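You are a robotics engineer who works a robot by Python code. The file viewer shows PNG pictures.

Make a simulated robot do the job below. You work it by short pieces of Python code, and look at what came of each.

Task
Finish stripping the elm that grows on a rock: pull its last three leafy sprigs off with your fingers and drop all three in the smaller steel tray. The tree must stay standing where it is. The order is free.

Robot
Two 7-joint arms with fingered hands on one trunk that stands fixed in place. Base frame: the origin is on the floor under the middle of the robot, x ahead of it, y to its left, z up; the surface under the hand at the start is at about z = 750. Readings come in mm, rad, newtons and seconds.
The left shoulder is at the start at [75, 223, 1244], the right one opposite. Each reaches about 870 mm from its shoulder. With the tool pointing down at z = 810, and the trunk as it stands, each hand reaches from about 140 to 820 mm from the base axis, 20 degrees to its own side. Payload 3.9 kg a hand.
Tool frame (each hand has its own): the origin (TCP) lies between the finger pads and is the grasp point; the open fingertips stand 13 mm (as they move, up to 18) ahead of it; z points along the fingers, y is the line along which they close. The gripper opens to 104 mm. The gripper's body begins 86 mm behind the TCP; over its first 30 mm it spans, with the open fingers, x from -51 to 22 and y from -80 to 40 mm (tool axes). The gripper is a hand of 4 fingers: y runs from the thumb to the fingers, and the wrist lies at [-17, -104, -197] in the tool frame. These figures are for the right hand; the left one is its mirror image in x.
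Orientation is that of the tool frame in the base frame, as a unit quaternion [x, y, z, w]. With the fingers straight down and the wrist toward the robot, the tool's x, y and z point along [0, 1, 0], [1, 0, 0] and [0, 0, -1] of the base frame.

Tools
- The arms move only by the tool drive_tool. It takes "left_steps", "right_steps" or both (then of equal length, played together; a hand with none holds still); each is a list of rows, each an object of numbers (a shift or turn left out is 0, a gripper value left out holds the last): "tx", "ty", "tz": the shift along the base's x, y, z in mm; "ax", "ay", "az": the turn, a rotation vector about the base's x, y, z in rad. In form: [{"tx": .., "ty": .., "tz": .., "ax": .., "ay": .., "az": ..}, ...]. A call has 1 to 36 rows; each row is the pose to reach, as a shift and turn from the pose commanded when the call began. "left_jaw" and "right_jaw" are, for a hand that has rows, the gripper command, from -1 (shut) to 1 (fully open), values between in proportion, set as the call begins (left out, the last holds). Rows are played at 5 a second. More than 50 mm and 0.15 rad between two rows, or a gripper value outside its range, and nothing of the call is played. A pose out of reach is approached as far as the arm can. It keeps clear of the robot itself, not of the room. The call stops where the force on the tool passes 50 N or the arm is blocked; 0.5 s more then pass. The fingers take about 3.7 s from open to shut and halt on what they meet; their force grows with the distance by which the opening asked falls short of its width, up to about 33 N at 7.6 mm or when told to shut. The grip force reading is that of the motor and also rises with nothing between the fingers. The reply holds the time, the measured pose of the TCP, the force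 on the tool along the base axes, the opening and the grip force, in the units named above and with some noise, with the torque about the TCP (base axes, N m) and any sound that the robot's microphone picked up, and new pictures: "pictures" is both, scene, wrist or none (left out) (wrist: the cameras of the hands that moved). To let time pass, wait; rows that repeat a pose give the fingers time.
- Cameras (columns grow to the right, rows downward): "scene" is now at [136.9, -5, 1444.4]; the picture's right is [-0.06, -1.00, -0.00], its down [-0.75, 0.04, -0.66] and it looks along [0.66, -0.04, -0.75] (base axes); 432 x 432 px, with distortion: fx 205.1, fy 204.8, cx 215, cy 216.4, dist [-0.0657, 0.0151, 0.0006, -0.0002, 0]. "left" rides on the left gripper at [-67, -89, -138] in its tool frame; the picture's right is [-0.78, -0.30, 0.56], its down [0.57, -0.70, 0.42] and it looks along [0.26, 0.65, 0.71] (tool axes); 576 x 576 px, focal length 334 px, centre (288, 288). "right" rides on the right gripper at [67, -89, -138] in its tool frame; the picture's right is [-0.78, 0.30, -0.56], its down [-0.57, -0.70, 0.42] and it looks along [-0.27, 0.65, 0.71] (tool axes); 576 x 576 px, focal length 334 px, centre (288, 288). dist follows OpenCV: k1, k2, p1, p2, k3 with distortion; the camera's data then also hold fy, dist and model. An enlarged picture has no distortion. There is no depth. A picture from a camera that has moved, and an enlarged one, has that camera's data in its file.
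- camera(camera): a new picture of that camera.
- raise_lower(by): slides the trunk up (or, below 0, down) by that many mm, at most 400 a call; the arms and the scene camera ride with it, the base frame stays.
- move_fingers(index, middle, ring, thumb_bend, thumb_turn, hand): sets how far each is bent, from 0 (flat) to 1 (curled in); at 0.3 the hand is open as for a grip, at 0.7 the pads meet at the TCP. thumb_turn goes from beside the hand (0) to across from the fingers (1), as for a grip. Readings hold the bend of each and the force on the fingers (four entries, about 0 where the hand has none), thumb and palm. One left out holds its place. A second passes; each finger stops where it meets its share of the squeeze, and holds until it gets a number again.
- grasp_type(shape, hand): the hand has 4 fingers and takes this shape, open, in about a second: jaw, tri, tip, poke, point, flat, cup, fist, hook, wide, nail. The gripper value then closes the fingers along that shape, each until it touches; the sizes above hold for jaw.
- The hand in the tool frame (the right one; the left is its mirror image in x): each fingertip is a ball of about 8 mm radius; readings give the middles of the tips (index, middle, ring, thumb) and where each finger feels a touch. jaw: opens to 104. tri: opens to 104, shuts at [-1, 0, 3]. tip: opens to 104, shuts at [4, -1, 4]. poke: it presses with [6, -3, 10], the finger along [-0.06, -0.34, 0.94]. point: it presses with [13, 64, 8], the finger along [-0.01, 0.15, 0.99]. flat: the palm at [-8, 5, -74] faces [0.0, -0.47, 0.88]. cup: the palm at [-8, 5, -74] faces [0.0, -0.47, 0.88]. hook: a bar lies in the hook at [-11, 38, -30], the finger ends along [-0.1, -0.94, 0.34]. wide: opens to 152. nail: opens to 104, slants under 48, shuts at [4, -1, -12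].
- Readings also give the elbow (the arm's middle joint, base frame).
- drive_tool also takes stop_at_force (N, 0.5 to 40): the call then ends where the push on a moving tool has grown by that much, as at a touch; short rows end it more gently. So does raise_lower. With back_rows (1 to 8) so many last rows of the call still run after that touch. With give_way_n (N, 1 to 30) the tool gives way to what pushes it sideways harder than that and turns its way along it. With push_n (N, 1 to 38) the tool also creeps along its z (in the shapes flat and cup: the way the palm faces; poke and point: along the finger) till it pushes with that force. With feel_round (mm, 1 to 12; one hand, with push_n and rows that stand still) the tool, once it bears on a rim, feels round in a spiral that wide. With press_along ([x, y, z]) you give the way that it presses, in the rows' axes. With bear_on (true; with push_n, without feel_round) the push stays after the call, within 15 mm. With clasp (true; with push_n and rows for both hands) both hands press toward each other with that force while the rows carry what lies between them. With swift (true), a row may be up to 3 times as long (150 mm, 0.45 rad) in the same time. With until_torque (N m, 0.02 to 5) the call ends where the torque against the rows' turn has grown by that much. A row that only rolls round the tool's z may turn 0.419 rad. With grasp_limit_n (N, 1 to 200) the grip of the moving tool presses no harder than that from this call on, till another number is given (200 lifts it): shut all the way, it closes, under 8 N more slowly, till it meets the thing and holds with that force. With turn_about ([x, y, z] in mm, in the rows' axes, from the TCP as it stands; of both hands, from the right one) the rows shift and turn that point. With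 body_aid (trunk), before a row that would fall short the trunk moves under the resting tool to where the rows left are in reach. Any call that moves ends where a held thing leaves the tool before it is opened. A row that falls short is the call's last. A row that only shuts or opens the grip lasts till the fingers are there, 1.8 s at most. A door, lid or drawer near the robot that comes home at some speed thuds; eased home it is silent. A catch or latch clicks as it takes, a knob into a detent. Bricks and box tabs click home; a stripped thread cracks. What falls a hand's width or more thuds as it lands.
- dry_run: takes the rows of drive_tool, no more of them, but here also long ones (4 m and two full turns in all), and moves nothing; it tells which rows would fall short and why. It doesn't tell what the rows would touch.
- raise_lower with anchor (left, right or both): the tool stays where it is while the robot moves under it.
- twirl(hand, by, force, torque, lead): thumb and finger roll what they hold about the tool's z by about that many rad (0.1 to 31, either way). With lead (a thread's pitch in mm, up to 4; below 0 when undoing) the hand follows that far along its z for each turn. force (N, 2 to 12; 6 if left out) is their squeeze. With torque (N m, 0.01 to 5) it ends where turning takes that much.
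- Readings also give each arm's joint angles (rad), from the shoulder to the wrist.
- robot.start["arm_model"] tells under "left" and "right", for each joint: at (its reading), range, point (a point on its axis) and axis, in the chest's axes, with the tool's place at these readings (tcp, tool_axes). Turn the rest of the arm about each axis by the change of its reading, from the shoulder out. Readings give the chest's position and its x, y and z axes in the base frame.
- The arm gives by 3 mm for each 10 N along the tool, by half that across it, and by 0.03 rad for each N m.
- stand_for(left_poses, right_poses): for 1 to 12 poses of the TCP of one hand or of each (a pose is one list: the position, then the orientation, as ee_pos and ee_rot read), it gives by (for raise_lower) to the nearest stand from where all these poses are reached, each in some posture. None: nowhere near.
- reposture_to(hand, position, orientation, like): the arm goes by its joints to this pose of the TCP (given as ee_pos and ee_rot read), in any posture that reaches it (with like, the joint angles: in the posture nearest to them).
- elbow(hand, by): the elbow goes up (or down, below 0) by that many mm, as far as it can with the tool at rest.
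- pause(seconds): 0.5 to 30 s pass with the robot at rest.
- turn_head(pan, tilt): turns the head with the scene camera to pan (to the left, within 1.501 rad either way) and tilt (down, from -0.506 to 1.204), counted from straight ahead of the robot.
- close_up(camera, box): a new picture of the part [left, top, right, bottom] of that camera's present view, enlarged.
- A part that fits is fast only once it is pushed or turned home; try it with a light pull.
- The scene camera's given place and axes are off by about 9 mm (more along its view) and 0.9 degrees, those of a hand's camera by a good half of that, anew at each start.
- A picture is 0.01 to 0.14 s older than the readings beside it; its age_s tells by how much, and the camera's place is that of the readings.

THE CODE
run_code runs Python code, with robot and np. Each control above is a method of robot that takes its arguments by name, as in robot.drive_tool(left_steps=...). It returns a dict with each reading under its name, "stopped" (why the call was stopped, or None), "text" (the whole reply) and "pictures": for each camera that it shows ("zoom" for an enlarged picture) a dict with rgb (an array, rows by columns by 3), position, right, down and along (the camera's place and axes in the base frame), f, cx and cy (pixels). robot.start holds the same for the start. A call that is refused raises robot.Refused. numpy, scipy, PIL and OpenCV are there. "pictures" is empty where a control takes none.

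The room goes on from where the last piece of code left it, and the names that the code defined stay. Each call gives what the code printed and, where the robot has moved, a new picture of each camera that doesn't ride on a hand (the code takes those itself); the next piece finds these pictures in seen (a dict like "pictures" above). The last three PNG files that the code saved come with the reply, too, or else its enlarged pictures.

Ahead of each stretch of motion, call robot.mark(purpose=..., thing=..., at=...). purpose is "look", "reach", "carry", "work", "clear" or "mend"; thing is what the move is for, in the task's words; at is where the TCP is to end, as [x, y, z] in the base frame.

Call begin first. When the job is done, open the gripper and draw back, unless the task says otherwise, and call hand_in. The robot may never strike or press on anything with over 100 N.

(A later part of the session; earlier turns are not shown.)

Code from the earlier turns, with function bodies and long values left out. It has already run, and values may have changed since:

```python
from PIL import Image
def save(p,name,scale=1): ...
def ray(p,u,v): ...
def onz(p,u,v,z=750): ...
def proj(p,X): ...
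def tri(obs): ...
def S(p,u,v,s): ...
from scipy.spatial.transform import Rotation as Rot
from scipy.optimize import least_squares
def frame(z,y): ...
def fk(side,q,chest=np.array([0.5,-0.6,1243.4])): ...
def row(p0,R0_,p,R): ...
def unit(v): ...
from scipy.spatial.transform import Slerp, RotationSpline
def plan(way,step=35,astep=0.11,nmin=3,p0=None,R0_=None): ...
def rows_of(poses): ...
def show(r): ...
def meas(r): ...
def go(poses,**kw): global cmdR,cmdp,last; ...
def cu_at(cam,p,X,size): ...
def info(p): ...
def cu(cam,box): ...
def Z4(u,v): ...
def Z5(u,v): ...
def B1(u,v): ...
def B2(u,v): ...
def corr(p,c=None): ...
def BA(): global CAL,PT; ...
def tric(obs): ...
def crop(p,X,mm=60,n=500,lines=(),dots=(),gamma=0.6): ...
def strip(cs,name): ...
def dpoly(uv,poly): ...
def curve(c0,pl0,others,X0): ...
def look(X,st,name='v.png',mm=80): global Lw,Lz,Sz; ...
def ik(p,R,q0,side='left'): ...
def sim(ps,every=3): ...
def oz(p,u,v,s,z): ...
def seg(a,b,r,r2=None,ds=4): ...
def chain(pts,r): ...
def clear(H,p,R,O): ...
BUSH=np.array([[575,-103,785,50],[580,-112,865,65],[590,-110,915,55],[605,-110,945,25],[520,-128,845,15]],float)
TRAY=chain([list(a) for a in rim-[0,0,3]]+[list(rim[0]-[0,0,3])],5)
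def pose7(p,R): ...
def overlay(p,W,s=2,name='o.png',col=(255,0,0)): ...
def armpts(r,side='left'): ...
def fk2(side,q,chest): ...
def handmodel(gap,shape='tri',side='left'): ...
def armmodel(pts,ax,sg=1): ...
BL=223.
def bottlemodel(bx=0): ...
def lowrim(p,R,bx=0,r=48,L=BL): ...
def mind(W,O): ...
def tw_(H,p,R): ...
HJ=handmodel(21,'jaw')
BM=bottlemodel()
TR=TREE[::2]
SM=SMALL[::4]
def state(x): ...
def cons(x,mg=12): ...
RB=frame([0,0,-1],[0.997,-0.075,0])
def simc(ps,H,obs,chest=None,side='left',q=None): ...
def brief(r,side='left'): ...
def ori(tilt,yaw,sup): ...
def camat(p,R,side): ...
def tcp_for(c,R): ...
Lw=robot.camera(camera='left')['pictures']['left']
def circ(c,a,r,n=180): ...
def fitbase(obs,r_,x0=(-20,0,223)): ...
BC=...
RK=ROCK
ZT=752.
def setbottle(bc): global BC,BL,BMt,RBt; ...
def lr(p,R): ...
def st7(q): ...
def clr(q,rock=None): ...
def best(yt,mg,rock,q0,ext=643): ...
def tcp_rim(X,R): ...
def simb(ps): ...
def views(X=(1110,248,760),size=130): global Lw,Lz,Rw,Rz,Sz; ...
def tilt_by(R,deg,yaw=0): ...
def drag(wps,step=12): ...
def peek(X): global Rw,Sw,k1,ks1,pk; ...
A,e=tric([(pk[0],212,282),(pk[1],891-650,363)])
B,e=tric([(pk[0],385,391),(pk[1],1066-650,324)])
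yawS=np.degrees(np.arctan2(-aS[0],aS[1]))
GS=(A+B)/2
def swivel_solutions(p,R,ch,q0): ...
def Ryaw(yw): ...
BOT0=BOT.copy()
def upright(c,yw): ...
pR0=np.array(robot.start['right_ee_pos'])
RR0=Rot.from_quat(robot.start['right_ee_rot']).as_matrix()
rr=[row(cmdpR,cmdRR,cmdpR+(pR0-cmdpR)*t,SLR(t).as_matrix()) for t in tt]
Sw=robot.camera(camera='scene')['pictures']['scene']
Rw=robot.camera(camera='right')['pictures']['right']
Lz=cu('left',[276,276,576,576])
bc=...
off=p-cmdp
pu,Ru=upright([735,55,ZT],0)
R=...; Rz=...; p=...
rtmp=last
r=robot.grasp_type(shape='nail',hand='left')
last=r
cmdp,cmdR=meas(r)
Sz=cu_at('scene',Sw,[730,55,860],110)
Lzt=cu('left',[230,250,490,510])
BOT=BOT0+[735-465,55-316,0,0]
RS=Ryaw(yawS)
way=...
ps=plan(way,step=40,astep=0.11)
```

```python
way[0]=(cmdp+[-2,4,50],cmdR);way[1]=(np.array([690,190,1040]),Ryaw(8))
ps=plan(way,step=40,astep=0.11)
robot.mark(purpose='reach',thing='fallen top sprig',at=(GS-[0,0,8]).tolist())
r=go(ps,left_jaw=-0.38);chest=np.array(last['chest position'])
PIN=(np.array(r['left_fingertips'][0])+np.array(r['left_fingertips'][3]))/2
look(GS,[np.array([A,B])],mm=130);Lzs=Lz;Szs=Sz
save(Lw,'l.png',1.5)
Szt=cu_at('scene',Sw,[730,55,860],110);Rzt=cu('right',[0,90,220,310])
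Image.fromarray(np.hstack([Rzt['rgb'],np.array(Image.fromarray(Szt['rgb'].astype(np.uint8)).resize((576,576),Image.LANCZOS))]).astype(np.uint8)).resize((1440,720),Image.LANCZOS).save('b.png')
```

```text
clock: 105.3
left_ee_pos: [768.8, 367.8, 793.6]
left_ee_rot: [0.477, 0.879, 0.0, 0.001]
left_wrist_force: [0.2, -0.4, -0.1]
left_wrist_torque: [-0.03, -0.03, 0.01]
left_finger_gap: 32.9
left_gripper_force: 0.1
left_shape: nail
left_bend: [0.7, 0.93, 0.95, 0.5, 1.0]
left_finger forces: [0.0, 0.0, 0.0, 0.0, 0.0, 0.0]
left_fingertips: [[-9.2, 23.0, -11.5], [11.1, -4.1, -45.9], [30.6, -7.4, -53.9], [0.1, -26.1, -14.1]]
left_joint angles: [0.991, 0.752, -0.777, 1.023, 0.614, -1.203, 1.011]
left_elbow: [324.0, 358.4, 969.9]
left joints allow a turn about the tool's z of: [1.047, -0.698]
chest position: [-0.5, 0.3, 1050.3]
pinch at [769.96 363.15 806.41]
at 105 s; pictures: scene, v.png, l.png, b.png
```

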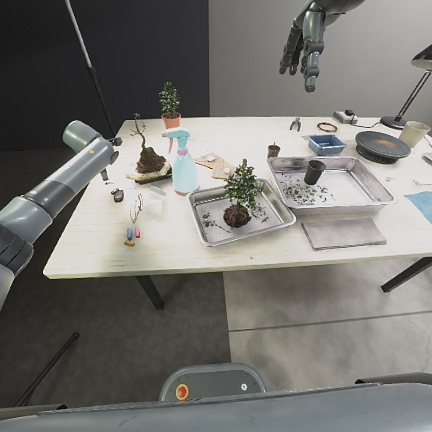

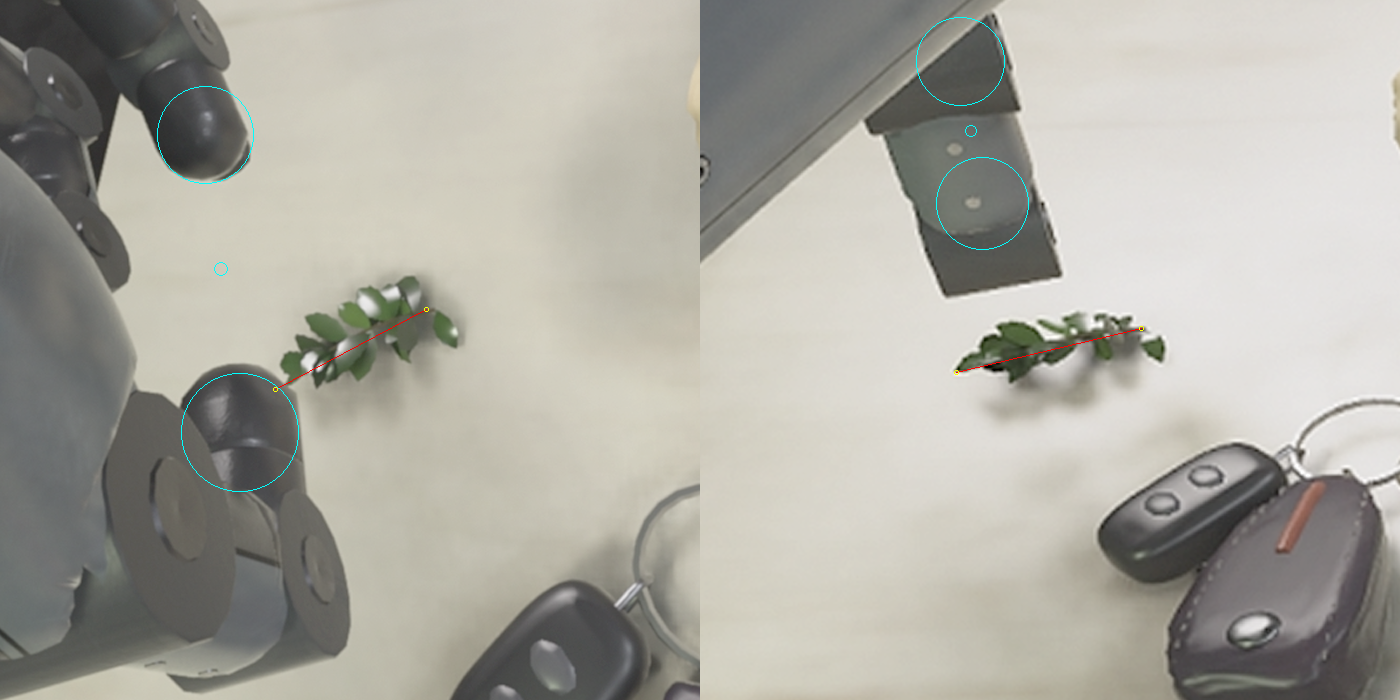

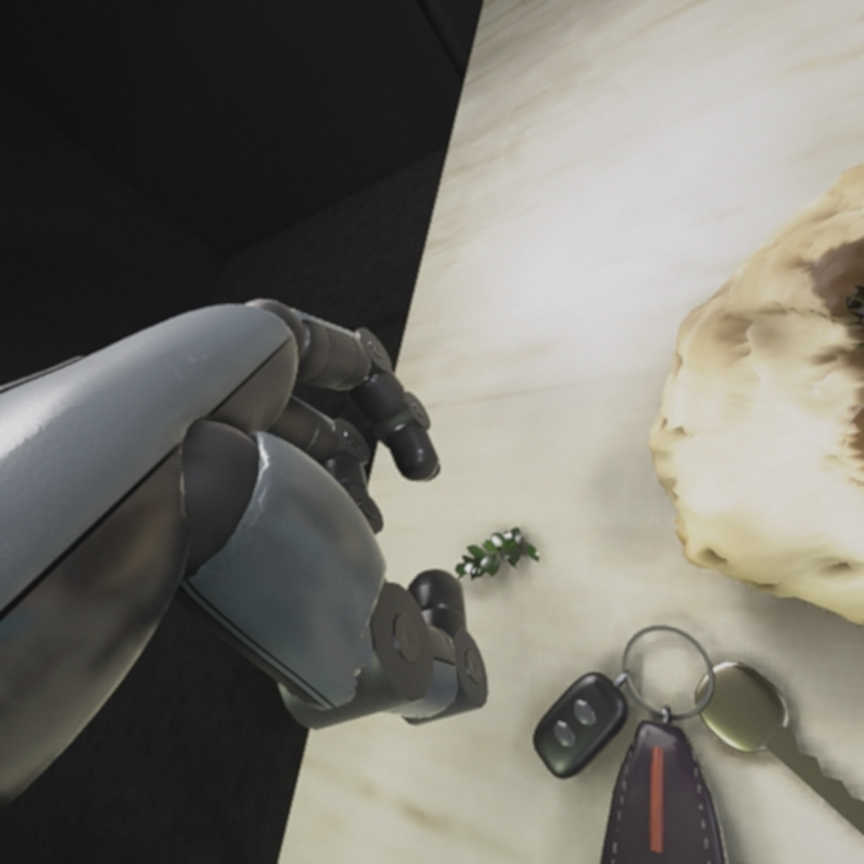

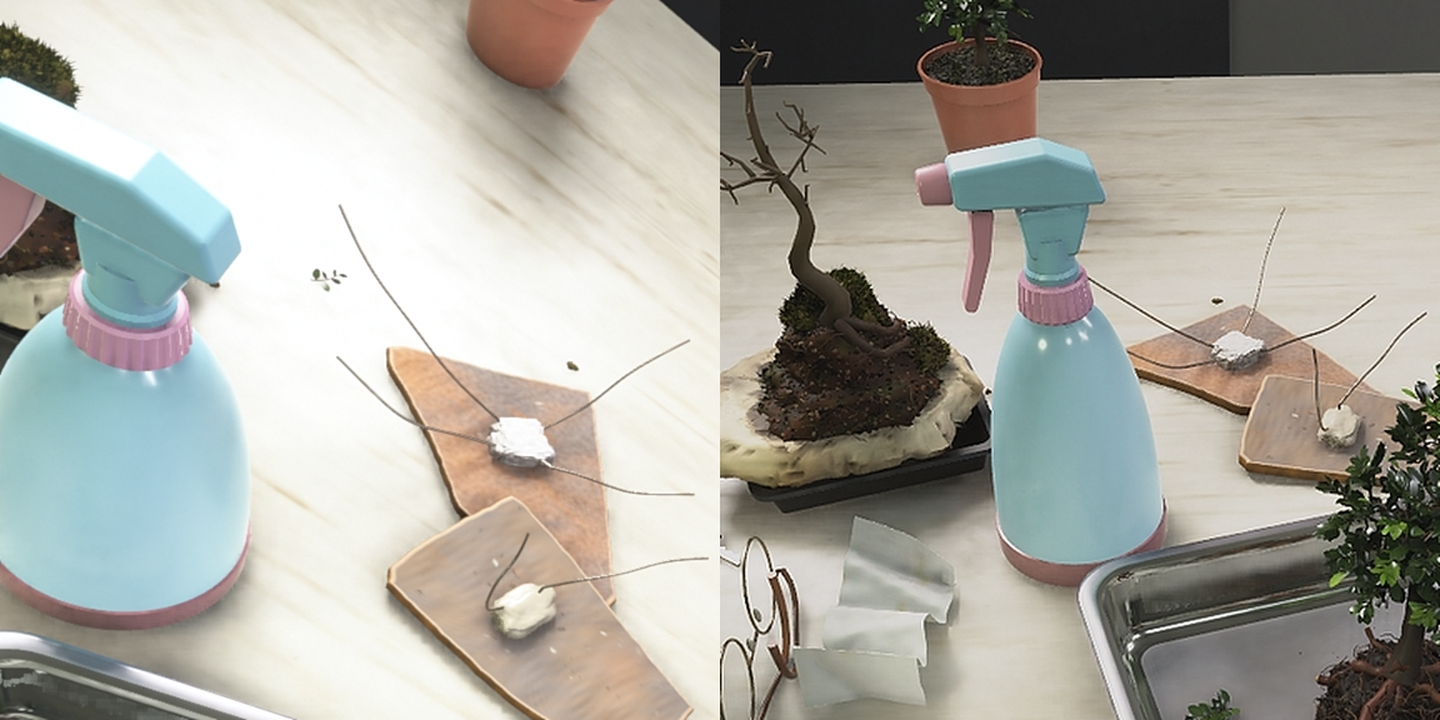

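```python
cc=crop(Lzs,GS,130,n=700)
ends=np.array([onz(corr(cc),*uv,758) for uv in [(281,393),(458,345),(410,277),(305,318),(362,378),(320,388),(408,361),(358,290),(283,355)]])
loc=(ends-GS)@RS;print(loc[:,:2].T,(loc.min(0)+loc.max(0))/2,loc.max(0)-loc.min(0))
fob=np.array([oz(Lw,*uv,1.5,760) for uv in [(535,735),(560,700),(590,673),(615,680),(665,627)]]);print(fob,((fob-GS)@RS)[:,:2])
print('table z',*tric([S(Lw,584,712,1.5),(crop(Szs,GS,130,n=700),505,476),(pk[0],169,511)]))
```

```text
[[ 16.25 -19.04 -16.53   6.06  -0.11   8.36  -9.47  -6.19  13.15]
 [ -0.08  -9.85   6.06  10.56  -5.89  -3.31  -7.64   9.54   6.4 ]] [-1.4   0.36 -0.01] [35.29 20.41  0.  ]
[[715.99 341.03 760.  ]
 [727.36 333.74 760.  ]
 [736.74 324.71 760.  ]
 [736.11 317.02 760.  ]
 [753.16 302.92 760.  ]] [[  6.78 -58.99]
 [ -5.54 -53.43]
 [-18.21 -50.49]
 [-24.32 -55.21]
 [-45.44 -48.62]]
table z [725.2  325.51 763.47] [0.9, 0.1, 0.8]
at 105 s; pictures: none, as the robot has not moved
```

```python
p,R=meas(last);o,d=ray(corr(cc),320,570);o=R.T@(o-p);d=R.T@d;J=o+d*(-10-o[0])/d[0];print('knuckle',J)
o2,d2=ray(corr(cc),335,655);d2=R.T@d2;print('edge',o+d2*(-10-o[0])/d2[0])
GS2=GS+RS@[-1.2,0.8,0]
RS2=Ryaw(25);PINN=np.array([-4.3,-1.5,-12.8])
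def tcpS(z): 
    t=GS2+1.5*RS2[:,1]-RS2@PINN;t[2]=z;return t
for x in (-10,10): print((tcpS(750)+RS2@[x,J[1]+2.5,J[2]]-GS)@RS)
off=p-cmdp;print(off)
# tips' undersides lie about 4.5 mm above the TCP
ps=plan([(tcpS(754)-off,RS2)],step=14,astep=0.05)
r=go(ps,left_jaw=-0.46,stop_at_force=4)
PIN=(np.array(r['left_fingertips'][0])+np.array(r['left_fingertips'][3]))/2
look(GS,[np.array([A,B])],mm=130);print(GS2)
```

```text
knuckle [-10.   -50.   -24.68]
edge [-10.   -59.06 -27.72]
[ -0.61 -44.06 -16.69]
[ 19.2  -41.26 -16.69]
[-0.32  0.28  0.61]
clock: 107.5
left_ee_pos: [772.0, 372.3, 753.8]
left_ee_rot: [0.538, 0.843, 0.002, 0.001]
left_wrist_force: [-0.2, -0.4, -0.2]
left_wrist_torque: [0.02, 0.01, -0.02]
left_finger_gap: 27.9
left_gripper_force: 0.1
left_shape: nail
left_bend: [0.71, 0.93, 0.95, 0.5, 1.0]
left_finger forces: [0.0, 0.1, 0.0, 0.1, 0.0, 0.1]
left_fingertips: [[-8.4, 21.0, -12.3], [11.1, -4.1, -45.9], [30.6, -7.4, -53.9], [-1.7, -23.1, -12.6]]
left_joint angles: [0.955, 0.75, -0.813, 0.972, 0.67, -1.042, 0.88]
left_elbow: [320.1, 364.3, 957.8]
left joints allow a turn about the tool's z of: [0.873, -0.698]
chest position: [-0.6, 0.4, 1050.3]
pinch at [773.13 367.25 766.24]
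[770.45 366.95 757.99]
at 108 s; pictures: scene, v.png
```

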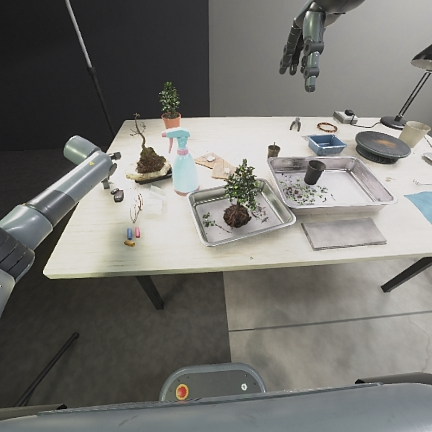

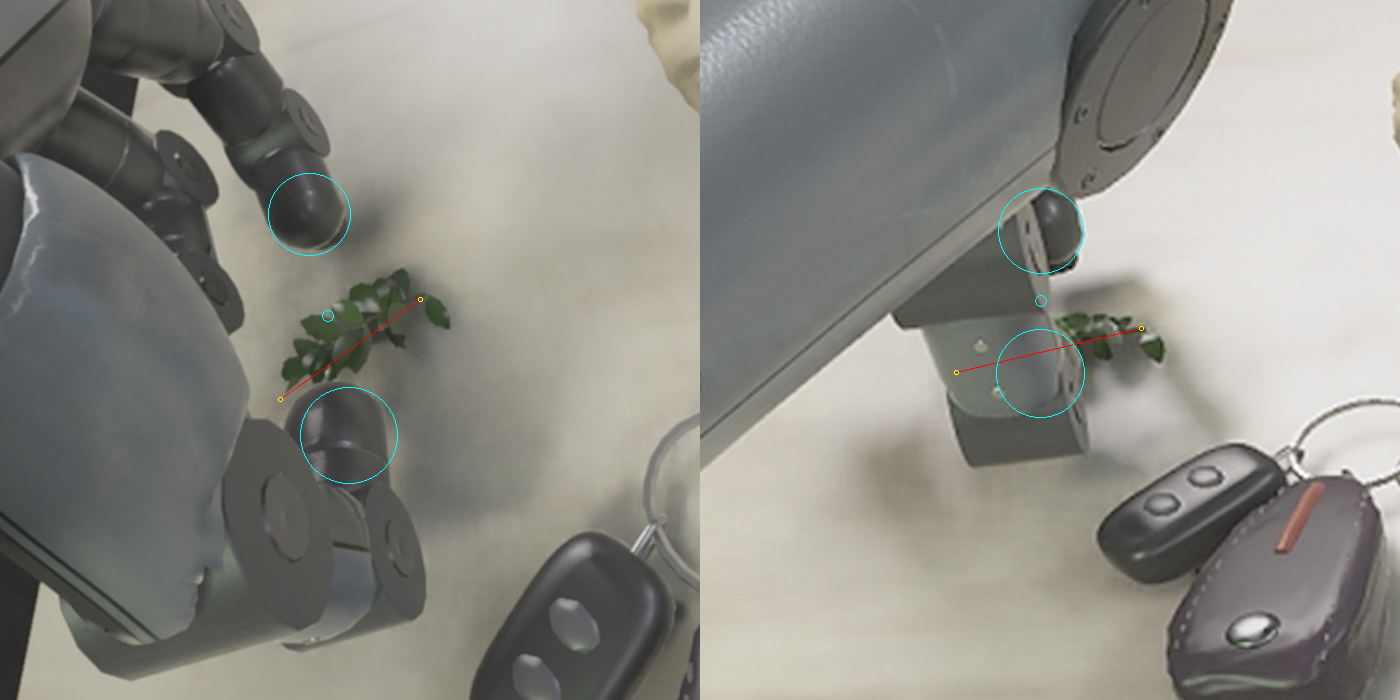

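```python
pp=cmdp+[-2.5,-0.3,-1]
r=go([(pp,cmdR)]*5,push_n=3);cmdp=np.r_[pp[:2],meas(r)[0][2]]
PIN=(np.array(r['left_fingertips'][0])+np.array(r['left_fingertips'][3]))/2
look(GS,[np.array([A,B])],mm=100,name='v0.png')
```

```text
clock: 108.9
left_ee_pos: [770.0, 372.6, 745.4]
left_ee_rot: [0.537, 0.843, 0.004, 0.001]
left_wrist_force: [-0.3, -0.4, 1.1]
left_mean force: [0.12, 0.0, 0.07]
left_wrist_torque: [0.03, 0.0, 0.04]
left_finger_gap: 27.9
left_gripper_force: 0.0
left_shape: nail
left_bend: [0.71, 0.93, 0.95, 0.5, 1.0]
left_finger forces: [0.0, 0.0, 0.0, 0.0, 0.0, 0.1]
left_fingertips: [[-8.4, 21.0, -12.3], [11.1, -4.1, -45.9], [30.6, -7.4, -53.9], [-1.7, -23.1, -12.6]]
left_joint angles: [0.941, 0.749, -0.815, 0.977, 0.661, -1.031, 0.888]
left_elbow: [318.0, 365.9, 953.3]
left joints allow a turn about the tool's z of: [0.873, -0.698]
chest position: [-0.6, 0.3, 1050.3]
pinch at [771.11 367.51 757.83]
at 109 s; pictures: scene, v0.png
```

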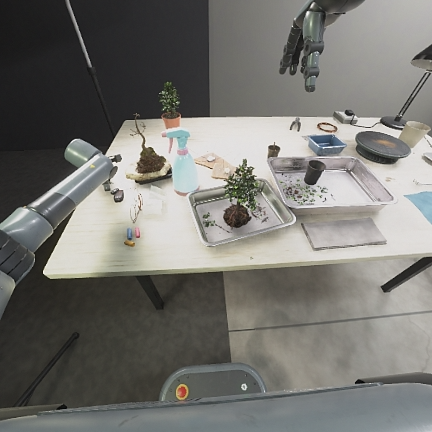

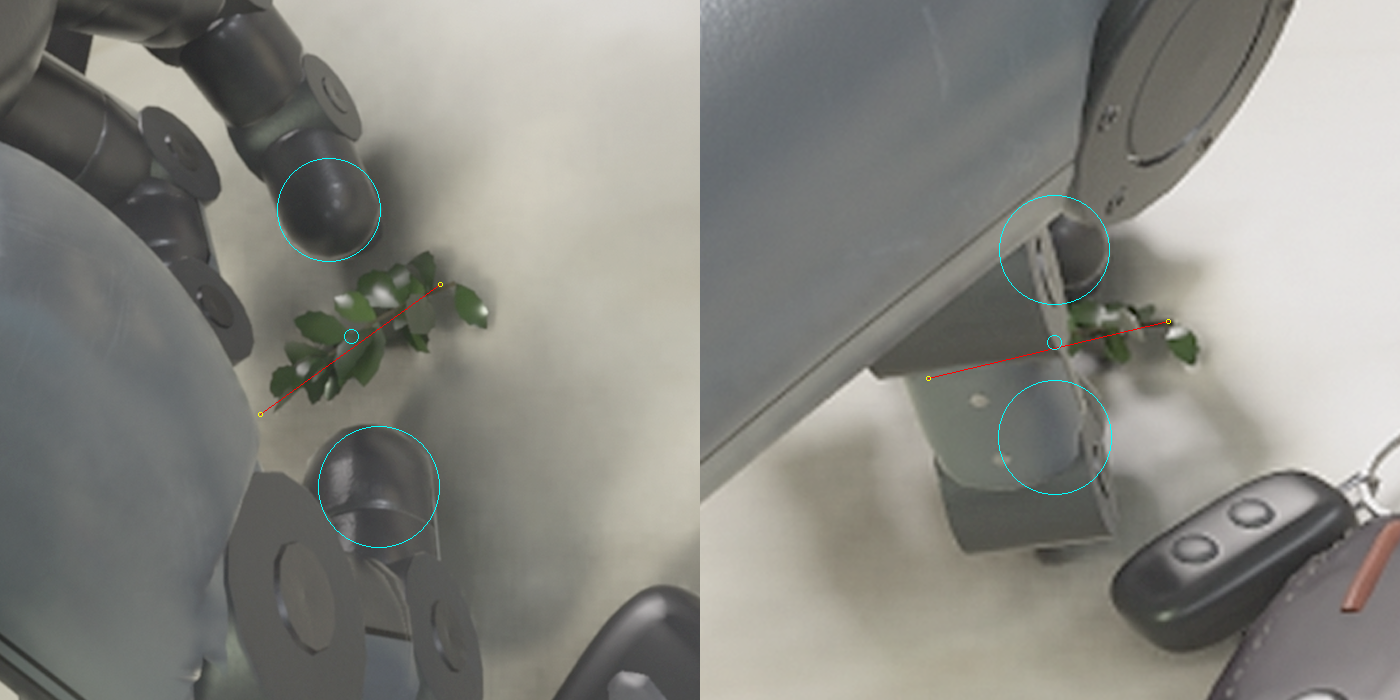

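```python
pp=cmdp+[0.3,-1.3,0]
r=go([(pp,cmdR)]*4,push_n=3);cmdp=np.r_[pp[:2],meas(r)[0][2]]
print('-----')
if r['left_finger forces'][0]+r['left_finger forces'][4]>0.8:
    r=go([(cmdp,cmdR)]*8,left_jaw=-1,grasp_limit_n=5,push_n=3);cmdp=np.r_[cmdp[:2],meas(r)[0][2]]
PIN=(np.array(r['left_fingertips'][0])+np.array(r['left_fingertips'][3]))/2
look(GS,[np.array([A,B])],mm=100,name='v0.png')
```

```text
clock: 110.1
left_ee_pos: [769.9, 369.5, 745.3]
left_ee_rot: [0.537, 0.843, 0.003, 0.001]
left_wrist_force: [-0.2, 0.8, 2.4]
left_mean force: [-0.52, 0.16, 2.1]
left_wrist_torque: [-0.03, -0.04, 0.01]
left_finger_gap: 28.4
left_gripper_force: 0.1
left_shape: nail
left_bend: [0.71, 0.93, 0.95, 0.5, 1.0]
left_finger forces: [1.1, 0.0, 0.0, 0.0, 1.4, 0.1]
left_fingertips: [[-8.4, 21.0, -12.3], [11.1, -4.1, -45.9], [30.6, -7.4, -53.9], [-1.7, -23.1, -12.6]]
left_touch: [[-11.8, 16.6, -5.6], -, -, [-3.6, -18.8, -5.3]]
left_joint angles: [0.941, 0.744, -0.817, 0.972, 0.658, -1.028, 0.892]
left_elbow: [316.3, 362.5, 952.9]
left joints allow a turn about the tool's z of: [0.873, -0.698]
chest position: [-0.1, 0.0, 1050.3]
-----
clock: 112.7
left_ee_pos: [771.0, 369.5, 744.9]
left_ee_rot: [0.537, 0.843, 0.003, 0.001]
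left_wrist_force: [-0.7, -0.9, 3.7]
left_mean force: [-0.23, -0.64, 2.92]
left_wrist_torque: [-0.01, 0.01, 0.0]
left_finger_gap: 5.8
left_gripper_force: 4.7
left_shape: nail
left_bend: [0.76, 1.0, 1.0, 0.5, 1.0]
left_finger forces: [4.5, 0.0, 0.0, 0.1, 7.3, 0.0]
left_fingertips: [[-8.2, 6.1, -12.6], [10.7, -3.3, -55.8], [30.2, -6.3, -62.0], [-0.3, -13.6, -13.3]]
left_touch: [[-6.6, 1.8, -11.9], -, -, [-3.6, -8.8, -8.2]]
left_joint angles: [0.941, 0.742, -0.817, 0.972, 0.658, -1.026, 0.892]
left_elbow: [316.0, 363.4, 951.9]
left joints allow a turn about the tool's z of: [0.873, -0.698]
chest position: [-0.0, -0.2, 1050.3]
pinch at [769.33 364.01 757.82]
at 113 s; pictures: scene, v0.png
```

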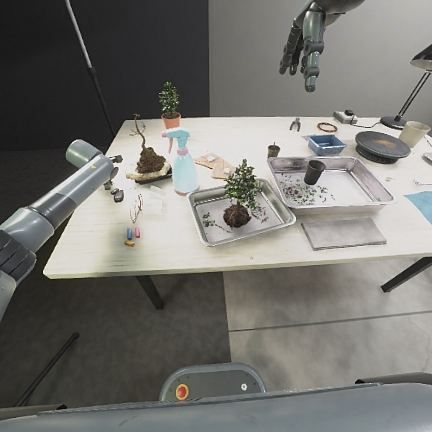

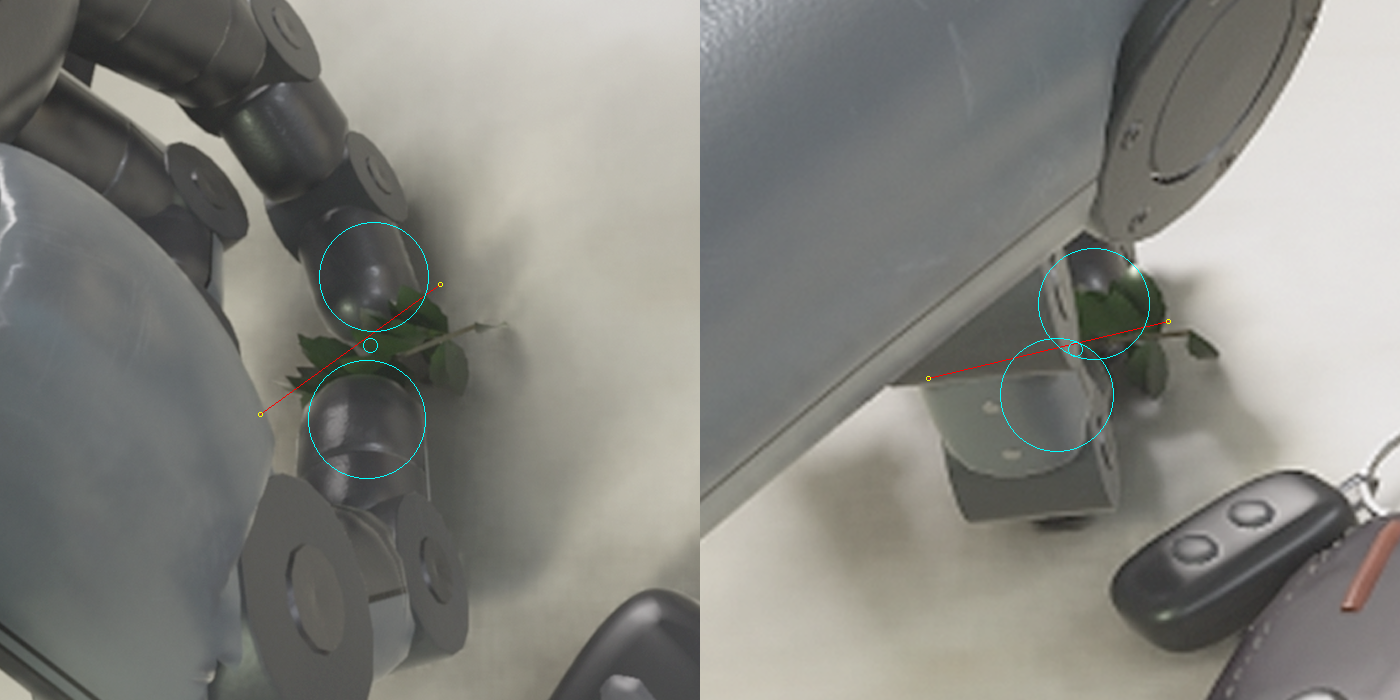

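```python
robot.mark(purpose='carry',thing='top leafy sprig to the smaller steel tray',at=[597,-8,795])
r=go([(cmdp+[0,0,s],cmdR) for s in (3,8,16,24,34)]);print(meas(r)[0]-cmdp);cmdp=meas(r)[0]
PIN=(np.array(r['left_fingertips'][0])+np.array(r['left_fingertips'][3]))/2
look(cmdp+cmdR@PIN,[],mm=100,name='v0.png')
k=720/432
hd={'ridge near':[(Szt,(1043-720),143,k),(Rzt,129,190,1.25)],'back near':[(Szt,1087-720,163,k),(Rzt,203,250,1.25),(Lzt,288,342,1.5)],'back low near':[(Szt,1100-720,203,k),(Rzt,214,286,1.25),(Lzt,375,352,1.5)],'back far':[(Rzt,230,213,1.25),(Lzt,238,267,1.5)]}
HD={}
for n_,v in hd.items(): HD[n_],e=tric([S(*a) for a in v]);print(n_,HD[n_],e)
print('ridge far',oz(Rzt,160,152,1.25,980),'front far',oz(Rzt,5,78,1.25,980),'ridge near',oz(Rzt,129,190,1.25,980))
bp=np.array([oz(Rzt,*uv,1.25,751) for uv in [(10,596),(50,617),(110,630),(170,626),(220,602),(245,570)]]+[oz(Szt,u-720,v,k,751) for u,v in [(1010,565),(1035,582),(1065,587)]])
s=least_squares(lambda x:np.linalg.norm(bp[:,:2]-x[:2],axis=1)-48,[735,60]);print('base',s.x,s.fun)
```

```text
clock: 114.3
left_ee_pos: [770.3, 371.1, 776.2]
left_ee_rot: [0.537, 0.843, 0.002, 0.001]
left_wrist_force: [-0.5, 0.6, -0.1]
left_wrist_torque: [-0.02, 0.01, 0.01]
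left_finger_gap: 3.3
left_gripper_force: 5.0
left_shape: nail
left_bend: [0.76, 1.0, 1.0, 0.5, 1.0]
left_finger forces: [4.3, 0.0, 0.0, 0.0, 4.6, 0.0]
left_fingertips: [[-8.0, 6.1, -11.5], [10.7, -3.3, -55.8], [30.3, -4.9, -63.3], [0.2, -13.8, -12.4]]
left_touch: [[-6.4, 0.7, -12.3], -, -, [-2.4, -8.2, -11.9]]
left_joint angles: [0.96, 0.777, -0.787, 1.03, 0.674, -1.096, 0.876]
left_elbow: [315.2, 367.5, 958.4]
left joints allow a turn about the tool's z of: [0.873, -0.698]
chest position: [0.3, 0.1, 1049.6]
[ 0.83  0.86 -2.7 ]
pinch at [768.41 365.91 788.13]
ridge near [720.67  59.33 988.09] [2.4, 2.4]
back near [727.85  40.32 974.49] [3.7, 1.7, 2.1]
back low near [729.77  37.33 956.12] [1.8, 1.8, 2.2]
back far [750.2   47.28 967.  ] [1.3, 1.3]
ridge far [744.73  67.04 980.  ] front far [732.56 105.83 980.  ] ridge near [725.3   61.37 980.  ]
base [735.21  64.31] [ 2.39  0.77 -0.43 -0.14  0.15  0.79  1.03 -0.2  -2.8 ]
at 114 s; pictures: scene, v0.png
```

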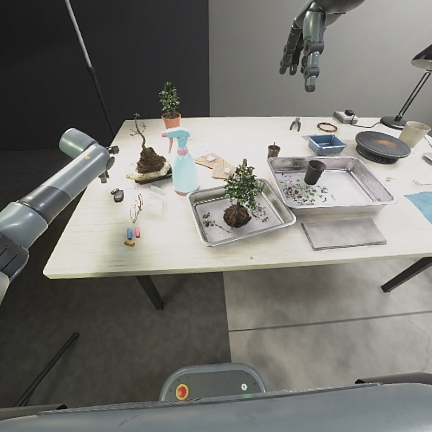

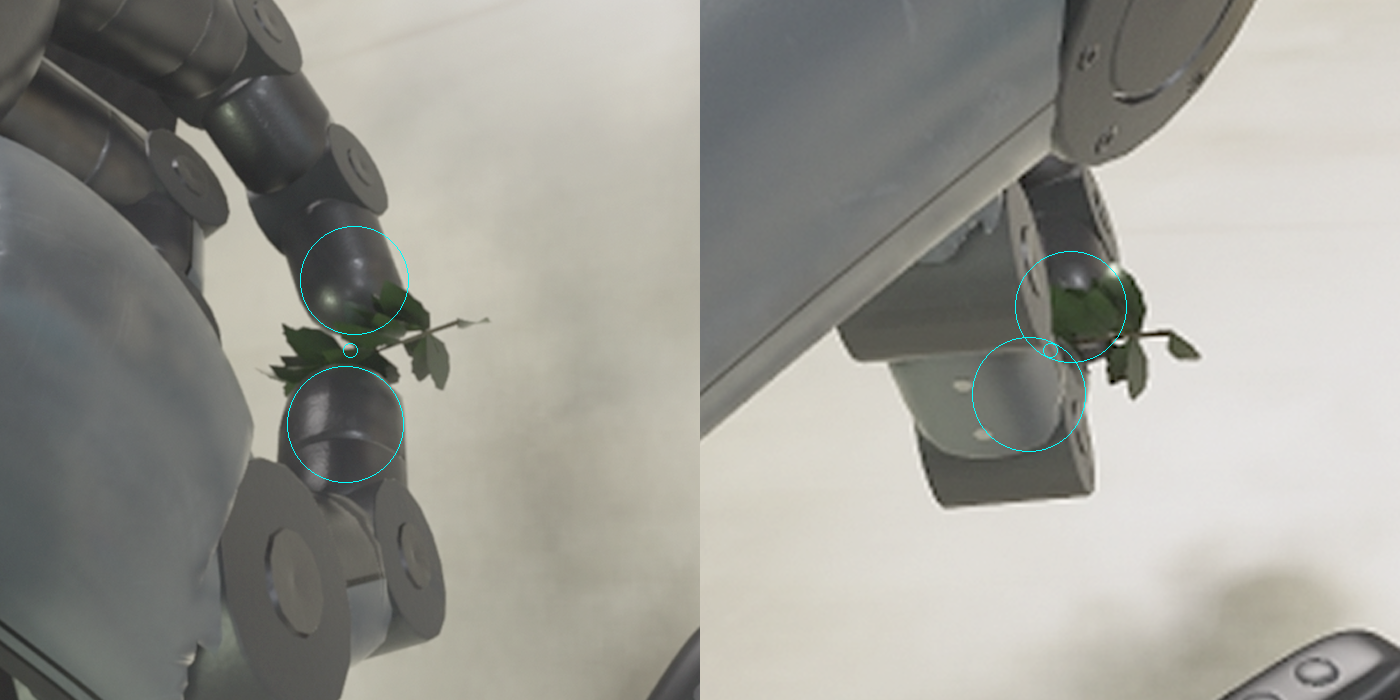

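```python
def botat(c,yw):
    Bq=BOT0.copy();Bq[:,:3]=(Bq[:,:3]-[465,316,0])@Rot.from_rotvec([0,0,np.radians(yw+5)]).as_matrix().T+[c[0],c[1],0];return Bq
BOT=botat([735,64],17);ZT=750.
EDGE=seg((408,-100,745),(408,450,745),5,ds=10)
D3=np.array([602,-12,792.]);RD3=frame([0.08,-0.3,-0.95],[0.98,0.1,0.05])
SL=Slerp([0,1],Rot.from_matrix([cmdR,RD3]))
way=[(cmdp+[-25,0,45],cmdR),(np.array([630,290,865]),SL(0.35).as_matrix()),(np.array([590,110,870]),SL(0.8).as_matrix()),(D3+[-3,15,45],RD3),(D3,RD3)]
ps=plan(way,step=32,astep=0.1);print(len(ps))
c=simc(ps,handmodel(30,'tip'),[BOT,TR,RK,SM,BUSH,TRAY,EDGE])
dr=robot.dry_run(left_steps=rows_of(ps))['text'];print(dr)
if dr.startswith('every') and c[:,:7].min()>10:
    robot.mark(purpose='carry',thing='top leafy sprig to the smaller steel tray',at=D3.tolist())
    r=go(ps,pictures='wrist');save(r['pictures']['left'],'l.png',1.5)
```

```text
20
[[129. 126. 129. 135. 141. 149. 158. 164. 144. 123. 105.  91.  81.  69.  63.  63.  68.  64.  62.  61.]
 [ 55.  64.  90. 114. 114. 114. 116. 118. 123. 129. 139. 153. 165. 180. 191. 204. 217. 226. 230. 231.]
 [ 59.  63.  73.  79.  87.  99. 113. 125. 130. 134. 141. 151. 163. 175. 180. 186. 185. 180. 177. 175.]
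 [ 44.  48.  56.  62.  71.  76.  75.  65.  60.  62.  65.  67.  78.  92.  98. 107. 112. 106. 101.  99.]
 [309. 310. 314. 308. 296. 282. 267. 250. 230. 210. 191. 171. 152. 125.  94.  65.  40.  34.  30.  29.]
 [228. 236. 247. 251. 252. 251. 233. 211. 184. 156. 130. 105.  83.  65.  50.  40.  40.  23.  11.   8.]
 [156. 164. 174. 181. 188. 194. 199. 200. 197. 192. 186. 178. 169. 158. 147. 137. 127. 117. 110. 107.]
 [  0.   0.   0.   0.   0.   0.   0.   0.   0.   0.   0.   0.   0.   0.   0.   0.   0.   0.   0.   0.]]
q [ 0.77  0.6  -0.95  1.89  0.37 -1.3   1.45]
every row is in reach
left fingertips at the last pose, as now bent (base frame): [[608.0, -16.0, 807.0], [594.0, 14.0, 842.0], [589.0, 34.0, 843.0], [587.0, -10.0, 804.0]]
at 114 s; pictures: scene
```

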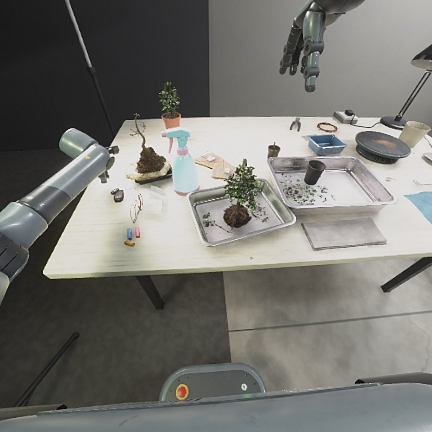

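```python
D3=np.array([597,-13,795.])
way[-2]=(D3+[-3,15,45],RD3);way[-1]=(D3,RD3)
ps=plan(way,step=32,astep=0.1)
c=simc(ps,handmodel(30,'tip'),[BOT,TR,RK,SM,BUSH,TRAY,EDGE])
dr=robot.dry_run(left_steps=rows_of(ps))['text'];print(dr)
if dr.startswith('every') and c[:,:7].min()>10:
    robot.mark(purpose='carry',thing='top leafy sprig to the smaller steel tray',at=D3.tolist())
    r=go(ps,pictures='wrist');save(r['pictures']['left'],'l.png',1.5);Ld=r['pictures']['left'];Ld['cam']='left'
```

```text
[[129. 126. 129. 135. 141. 149. 158. 164. 144. 124. 105.  91.  81.  70.  65.  67.  73.  70.  67.  66.]
 [ 55.  64.  90. 114. 114. 114. 116. 118. 123. 129. 139. 153. 165. 180. 192. 206. 221. 230. 235. 235.]
 [ 59.  63.  73.  79.  87.  99. 113. 125. 130. 134. 141. 151. 163. 175. 181. 189. 191. 185. 182. 181.]
 [ 44.  48.  56.  61.  71.  76.  75.  65.  60.  62.  65.  67.  78.  92.  99. 108. 115. 108. 103. 101.]
 [309. 310. 314. 308. 296. 282. 267. 250. 231. 211. 191. 171. 153. 125.  94.  64.  40.  33.  29.  28.]
 [228. 236. 247. 251. 252. 251. 233. 211. 184. 156. 130. 105.  83.  65.  51.  42.  42.  26.  14.  10.]
 [156. 164. 174. 181. 188. 194. 199. 200. 197. 193. 186. 178. 169. 158. 147. 137. 127. 118. 112. 109.]
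 [  0.   0.   0.   0.   0.   0.   0.   0.   0.   0.   0.   0.   0.   0.   0.   0.   0.   0.   0.   0.]]
q [ 0.77  0.6  -0.95  1.91  0.37 -1.31  1.45]
every row is in reach
left fingertips at the last pose, as now bent (base frame): [[603.0, -17.0, 810.0], [589.0, 13.0, 845.0], [584.0, 33.0, 846.0], [582.0, -11.0, 807.0]]
at 114 s; pictures: scene
```

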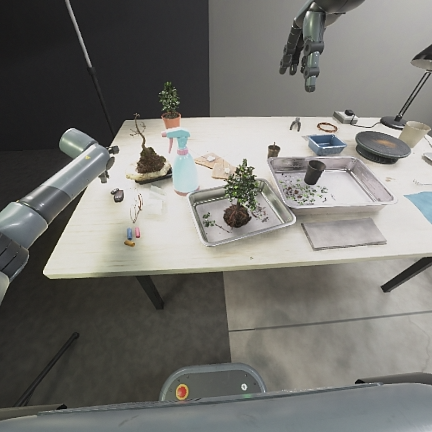

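```python
D3=np.array([597,-13,799.])
print(clear(handmodel(30,'tip'),D3,RD3,TRAY))
way[-2]=(D3+[-3,15,42],RD3);way[-1]=(D3,RD3)
ps=plan(way,step=32,astep=0.1)
c=simc(ps,handmodel(30,'tip'),[BOT,TR,RK,SM,BUSH,TRAY,EDGE])
dr=robot.dry_run(left_steps=rows_of(ps))['text'];print(dr)
if dr.startswith('every') and c[:,:7].min()>10:
    robot.mark(purpose='carry',thing='top leafy sprig to the smaller steel tray',at=D3.tolist())
    r=go(ps,pictures='wrist');save(r['pictures']['left'],'l.png',1.5);Ld=r['pictures']['left'];Ld['cam']='left'
```

```text
(np.float64(13.0), array([ 32.,   5., -33.]), array([592.,  45., 797.]))
[[129. 126. 129. 135. 141. 148. 158. 164. 145. 125. 106.  92.  82.  70.  65.  66.  73.  70.  68.  67.]
 [ 55.  63.  90. 114. 114. 114. 116. 118. 123. 128. 138. 152. 164. 179. 191. 205. 220. 229. 234. 235.]
 [ 59.  63.  73.  79.  87.  98. 113. 124. 130. 134. 140. 150. 162. 175. 181. 189. 191. 187. 183. 182.]
 [ 44.  48.  56.  61.  71.  75.  75.  65.  60.  62.  65.  67.  77.  92.  99. 108. 116. 110. 105. 103.]
 [309. 310. 314. 308. 296. 283. 268. 251. 232. 212. 192. 173. 154. 127.  96.  67.  41.  33.  30.  28.]
 [228. 236. 247. 251. 252. 252. 234. 212. 185. 158. 131. 107.  85.  67.  52.  43.  42.  29.  17.  13.]
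 [156. 164. 174. 181. 187. 194. 199. 200. 197. 193. 187. 179. 170. 159. 148. 138. 128. 120. 113. 111.]
 [  0.   0.   0.   0.   0.   0.   0.   0.   0.   0.   0.   0.   0.   0.   0.   0.   0.   0.   0.   0.]]
q [ 0.78  0.61 -0.95  1.92  0.38 -1.32  1.45]
every row is in reach
left fingertips at the last pose, as now bent (base frame): [[603.0, -17.0, 814.0], [589.0, 13.0, 849.0], [584.0, 33.0, 850.0], [582.0, -11.0, 811.0]]
clock: 118.7
left_ee_pos: [596.6, -13.6, 800.1]
left_ee_rot: [0.665, 0.73, -0.083, 0.133]
left_wrist_force: [1.3, 0.0, 0.0]
left_wrist_torque: [0.01, 0.02, 0.01]
left_finger_gap: 3.7
left_gripper_force: 5.4
left_shape: nail
left_bend: [0.76, 1.0, 1.0, 0.5, 1.0]
left_finger forces: [5.0, 0.0, 0.1, 0.0, 5.2, 0.0]
left_fingertips: [[-8.0, 6.1, -11.5], [10.7, -3.3, -55.8], [30.3, -4.9, -63.3], [-1.9, -13.8, -12.2]]
left_touch: [[-5.5, 0.9, -12.3], -, -, [-4.5, -7.4, -11.9]]
left_joint angles: [0.771, 0.604, -0.948, 1.92, 0.37, -1.323, 1.454]
left_elbow: [294.8, 339.9, 893.7]
left joints allow a turn about the tool's z of: [4.014, -1.745]
chest position: [0.2, -0.1, 1049.5]
at 119 s; pictures: scene, l.png
```

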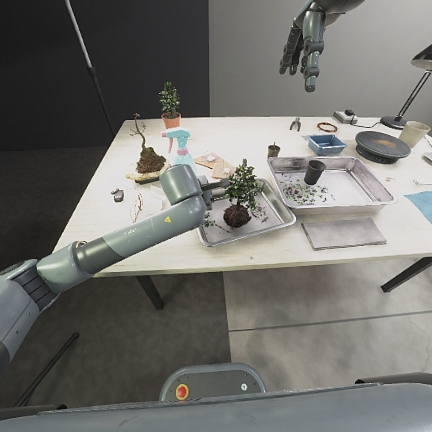

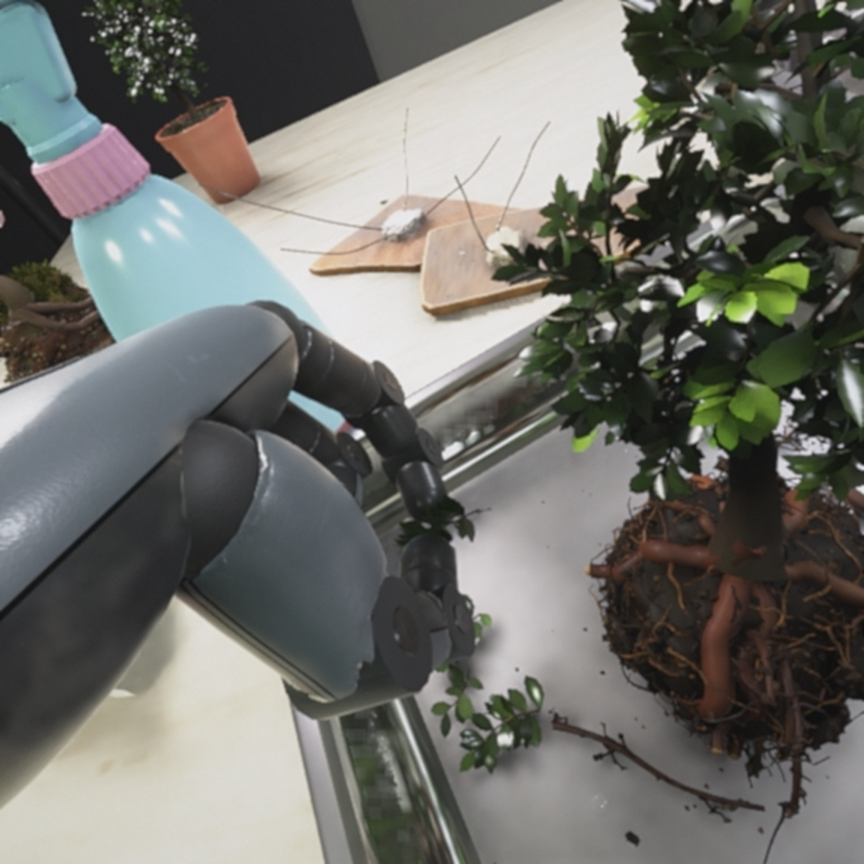

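```python
robot.mark(purpose='clear',thing='top leafy sprig in the smaller steel tray',at=D3.tolist())
r=go([(cmdp,cmdR)],left_jaw=-0.42)
d1=cu('left',[220,300,460,540]);save(d1,'l.png',1.5)
```

```text
clock: 120.3
left_ee_pos: [596.6, -13.5, 800.5]
left_ee_rot: [0.665, 0.73, -0.083, 0.133]
left_wrist_force: [-0.2, 0.4, 0.1]
left_mean force: [0.19, 0.02, 0.03]
left_wrist_torque: [0.01, 0.0, 0.0]
left_finger_gap: 29.6
left_gripper_force: 0.1
left_shape: nail
left_bend: [0.71, 0.93, 0.95, 0.5, 1.0]
left_finger forces: [0.0, 0.1, 0.1, 0.0, 0.0, 0.0]
left_fingertips: [[-8.9, 22.2, -12.3], [11.1, -3.2, -46.3], [30.3, -7.2, -54.3], [-1.3, -24.3, -12.8]]
left_joint angles: [0.771, 0.604, -0.948, 1.92, 0.37, -1.323, 1.454]
left_elbow: [294.8, 339.9, 893.7]
left joints allow a turn about the tool's z of: [4.014, -1.745]
chest position: [0.1, 0.0, 1049.5]
at 120 s; pictures: scene, l.png
```

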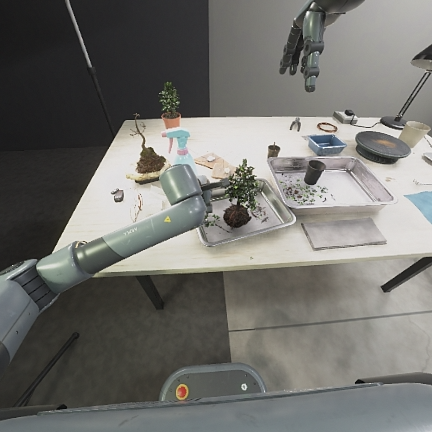

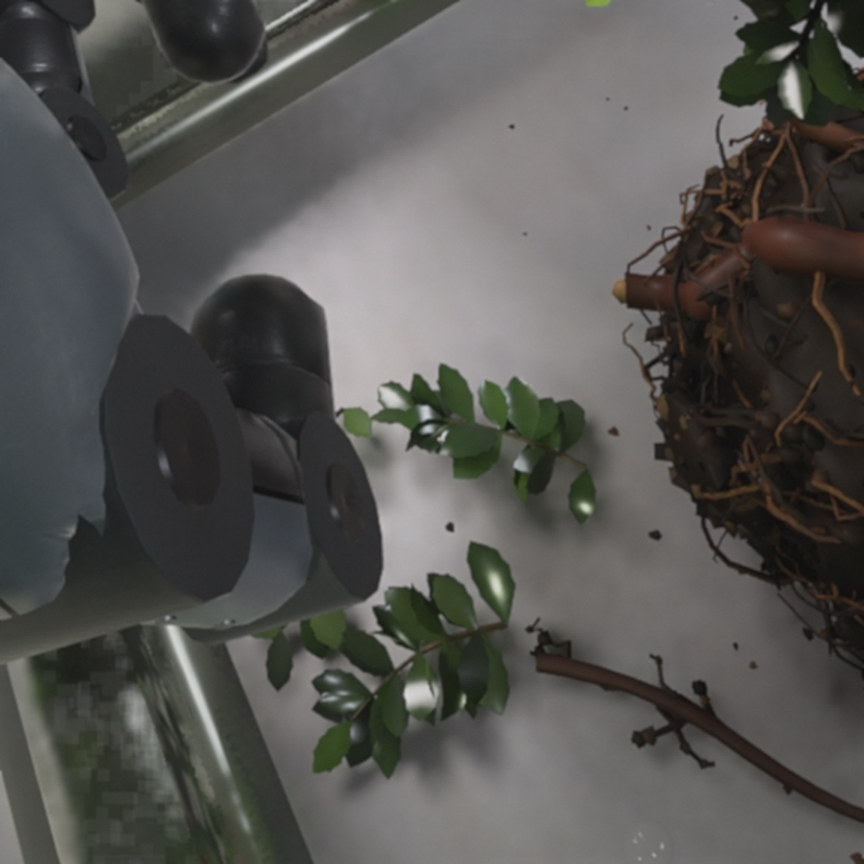

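```python
RB2=Ryaw(17);GB2=np.array([735.2,63.6,971.])
SL=Slerp([0,1],Rot.from_matrix([cmdR,RB2]))
ps=plan([(cmdp+[-3,22,70],cmdR),(np.array([640,60,1000]),SL(0.7).as_matrix()),(GB2+[-15,0,52],RB2),(GB2+[0,0,42],RB2)],step=40)
c=simc(ps,handmodel(45),[BOT,TR,BUSH,TRAY])
GB=np.array([465.4,315.0,971.])
home=plan([(GB2+[-8,5,65],RB2),(np.array([600,190,1050]),Ryaw(6)),(GB+[12,-12,50],RB),(GB+[0,0,8],RB)],p0=GB2,R0_=RB2)
q_=ik(GB2-chest+[0.5,-0.6,1243.4],RB2,np.array(rtmp['left_joint angles']))[0]
for cz in (0,100,194):
    simc(home,np.vstack([HJ,BM[:-3]]),[TR,RK,SM,TRAY,EDGE],chest=chest+[0,0,cz],q=q_)
dr=robot.dry_run(left_steps=rows_of(ps+[(GB2,RB2)]+home))['text'];print(dr)
if robot.dry_run(left_steps=rows_of(ps))['text'].startswith('every') and c[:,:4].min()>10:
    robot.mark(purpose='reach',thing='spray bottle, to put it back',at=GB2.tolist())
    r=go(ps,left_jaw=0.0)
    Lzt2=cu('left',[220,290,480,550]);save(Lzt2,'l.png',1.5)
    Szt2=cu_at('scene',Sw,[730,55,880],110);save(Szt2,'s.png',2)
    save(cu('scene',[185,180,265,260]),'t.png',2)
```

```text
[[ 59.  60.  63.  66.  61.  51.  43.  28.  30.  31.  30.]
 [232. 225. 213. 199. 187. 176. 160. 138. 123. 114. 111.]
 [ 32.  36.  44.  62.  80. 101. 121. 137. 152. 158. 159.]
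 [ 18.  32.  61.  91. 125. 159. 189. 203. 211. 209. 206.]
 [  0.   0.   0.   0.   0.   0.   0.   0.   0.   0.   0.]]
q [ 1.47  0.48 -0.86  1.17  0.77 -1.65  1.09]
[[ 91.  96. 106. 102. 103. 112. 128. 145. 166. 191. 218. 247. 275. 291. 290. 290.]
 [ 43.  50.  67.  74.  81.  92. 107. 127. 150. 173. 195. 219. 242. 251. 253. 253.]
 [ 37.  45.  62.  53.  43.  36.  33.  34.  33.  32.  40.  55.  73.  77.  76.  76.]
 [ 37.  40.  52.  45.  46.  58.  78. 103. 128. 154. 179. 205. 229. 239. 242. 243.]
 [238. 249. 265. 256. 247. 227. 206. 185. 164. 143. 121.  99.  75.  50.  36.  31.]
 [  0.   0.   0.   0.   0.   0.   0.   0.   0.   0.   0.   0.   0.   0.   0.   0.]]
q [ 0.26  1.02  0.28  2.41  1.11 -1.83  0.6 ]
[[ 91.  96. 106. 102. 103. 112. 128. 145. 166. 191. 218. 247. 275. 291. 290. 290.]
 [ 43.  50.  67.  74.  81.  92. 107. 127. 150. 173. 195. 219. 242. 251. 253. 253.]
 [ 37.  45.  62.  53.  43.  36.  33.  34.  33.  32.  40.  55.  73.  77.  76.  76.]
 [ 37.  40.  52.  45.  46.  58.  78. 103. 128. 154. 179. 205. 229. 239. 242. 243.]
 [283. 286. 290. 270. 248. 227. 206. 185. 164. 143. 121.  99.  75.  50.  36.  31.]
 [  0.   0.   0.   0.   0.   0.   0.   0.   0.   0.   0.   0.   0.   0.   0.   0.]]
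q [-0.08  1.1   0.19  2.46  0.94 -1.47  0.61]
[[ 91.  96. 106. 102. 103. 112. 128. 145. 166. 191. 218. 247. 275. 291. 290. 290.]
 [ 43.  50.  67.  74.  81.  92. 107. 127. 150. 173. 195. 219. 242. 251. 253. 253.]
 [ 37.  45.  62.  53.  43.  36.  33.  34.  33.  32.  40.  55.  73.  77.  76.  76.]
 [ 37.  40.  52.  45.  46.  58.  78. 103. 128. 154. 179. 205. 229. 239. 242. 243.]
 [283. 286. 290. 270. 248. 227. 206. 185. 164. 143. 121.  99.  75.  50.  36.  31.]
 [  0.   0.   0.   0.   0.   0.   0.   0.   0.   0.   0.   0.   0.   0.   0.   0.]]
q [-0.28  1.39 -0.05  2.4   0.77 -1.    0.82]
every row is in reach
left fingertips at the last pose, as now bent (base frame): [[487.0, 304.0, 992.0], [463.0, 326.0, 1025.0], [461.0, 345.0, 1033.0], [441.0, 315.0, 992.0]]
clock: 122.9
left_ee_pos: [734.8, 63.2, 1013.5]
left_ee_rot: [0.595, 0.804, 0.001, 0.002]
left_wrist_force: [0.0, -0.4, 0.4]
left_wrist_torque: [0.0, 0.03, -0.01]
left_finger_gap: 51.8
left_gripper_force: 0.1
left_shape: nail
left_bend: [0.57, 0.93, 0.95, 0.4, 1.0]
left_finger forces: [0.0, 0.0, 0.0, 0.0, 0.0, 0.0]
left_fingertips: [[-10.3, 32.1, -9.1], [11.1, -3.2, -46.3], [30.3, -7.2, -54.3], [0.0, -34.9, -10.7]]
left_joint angles: [1.468, 0.482, -0.857, 1.176, 0.761, -1.649, 1.089]
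left_elbow: [378.0, 247.1, 1068.5]
left joints allow a turn about the tool's z of: [1.396, -0.698]
chest position: [0.4, -0.3, 1048.9]
at 123 s; pictures: scene, l.png, s.png, t.png
```

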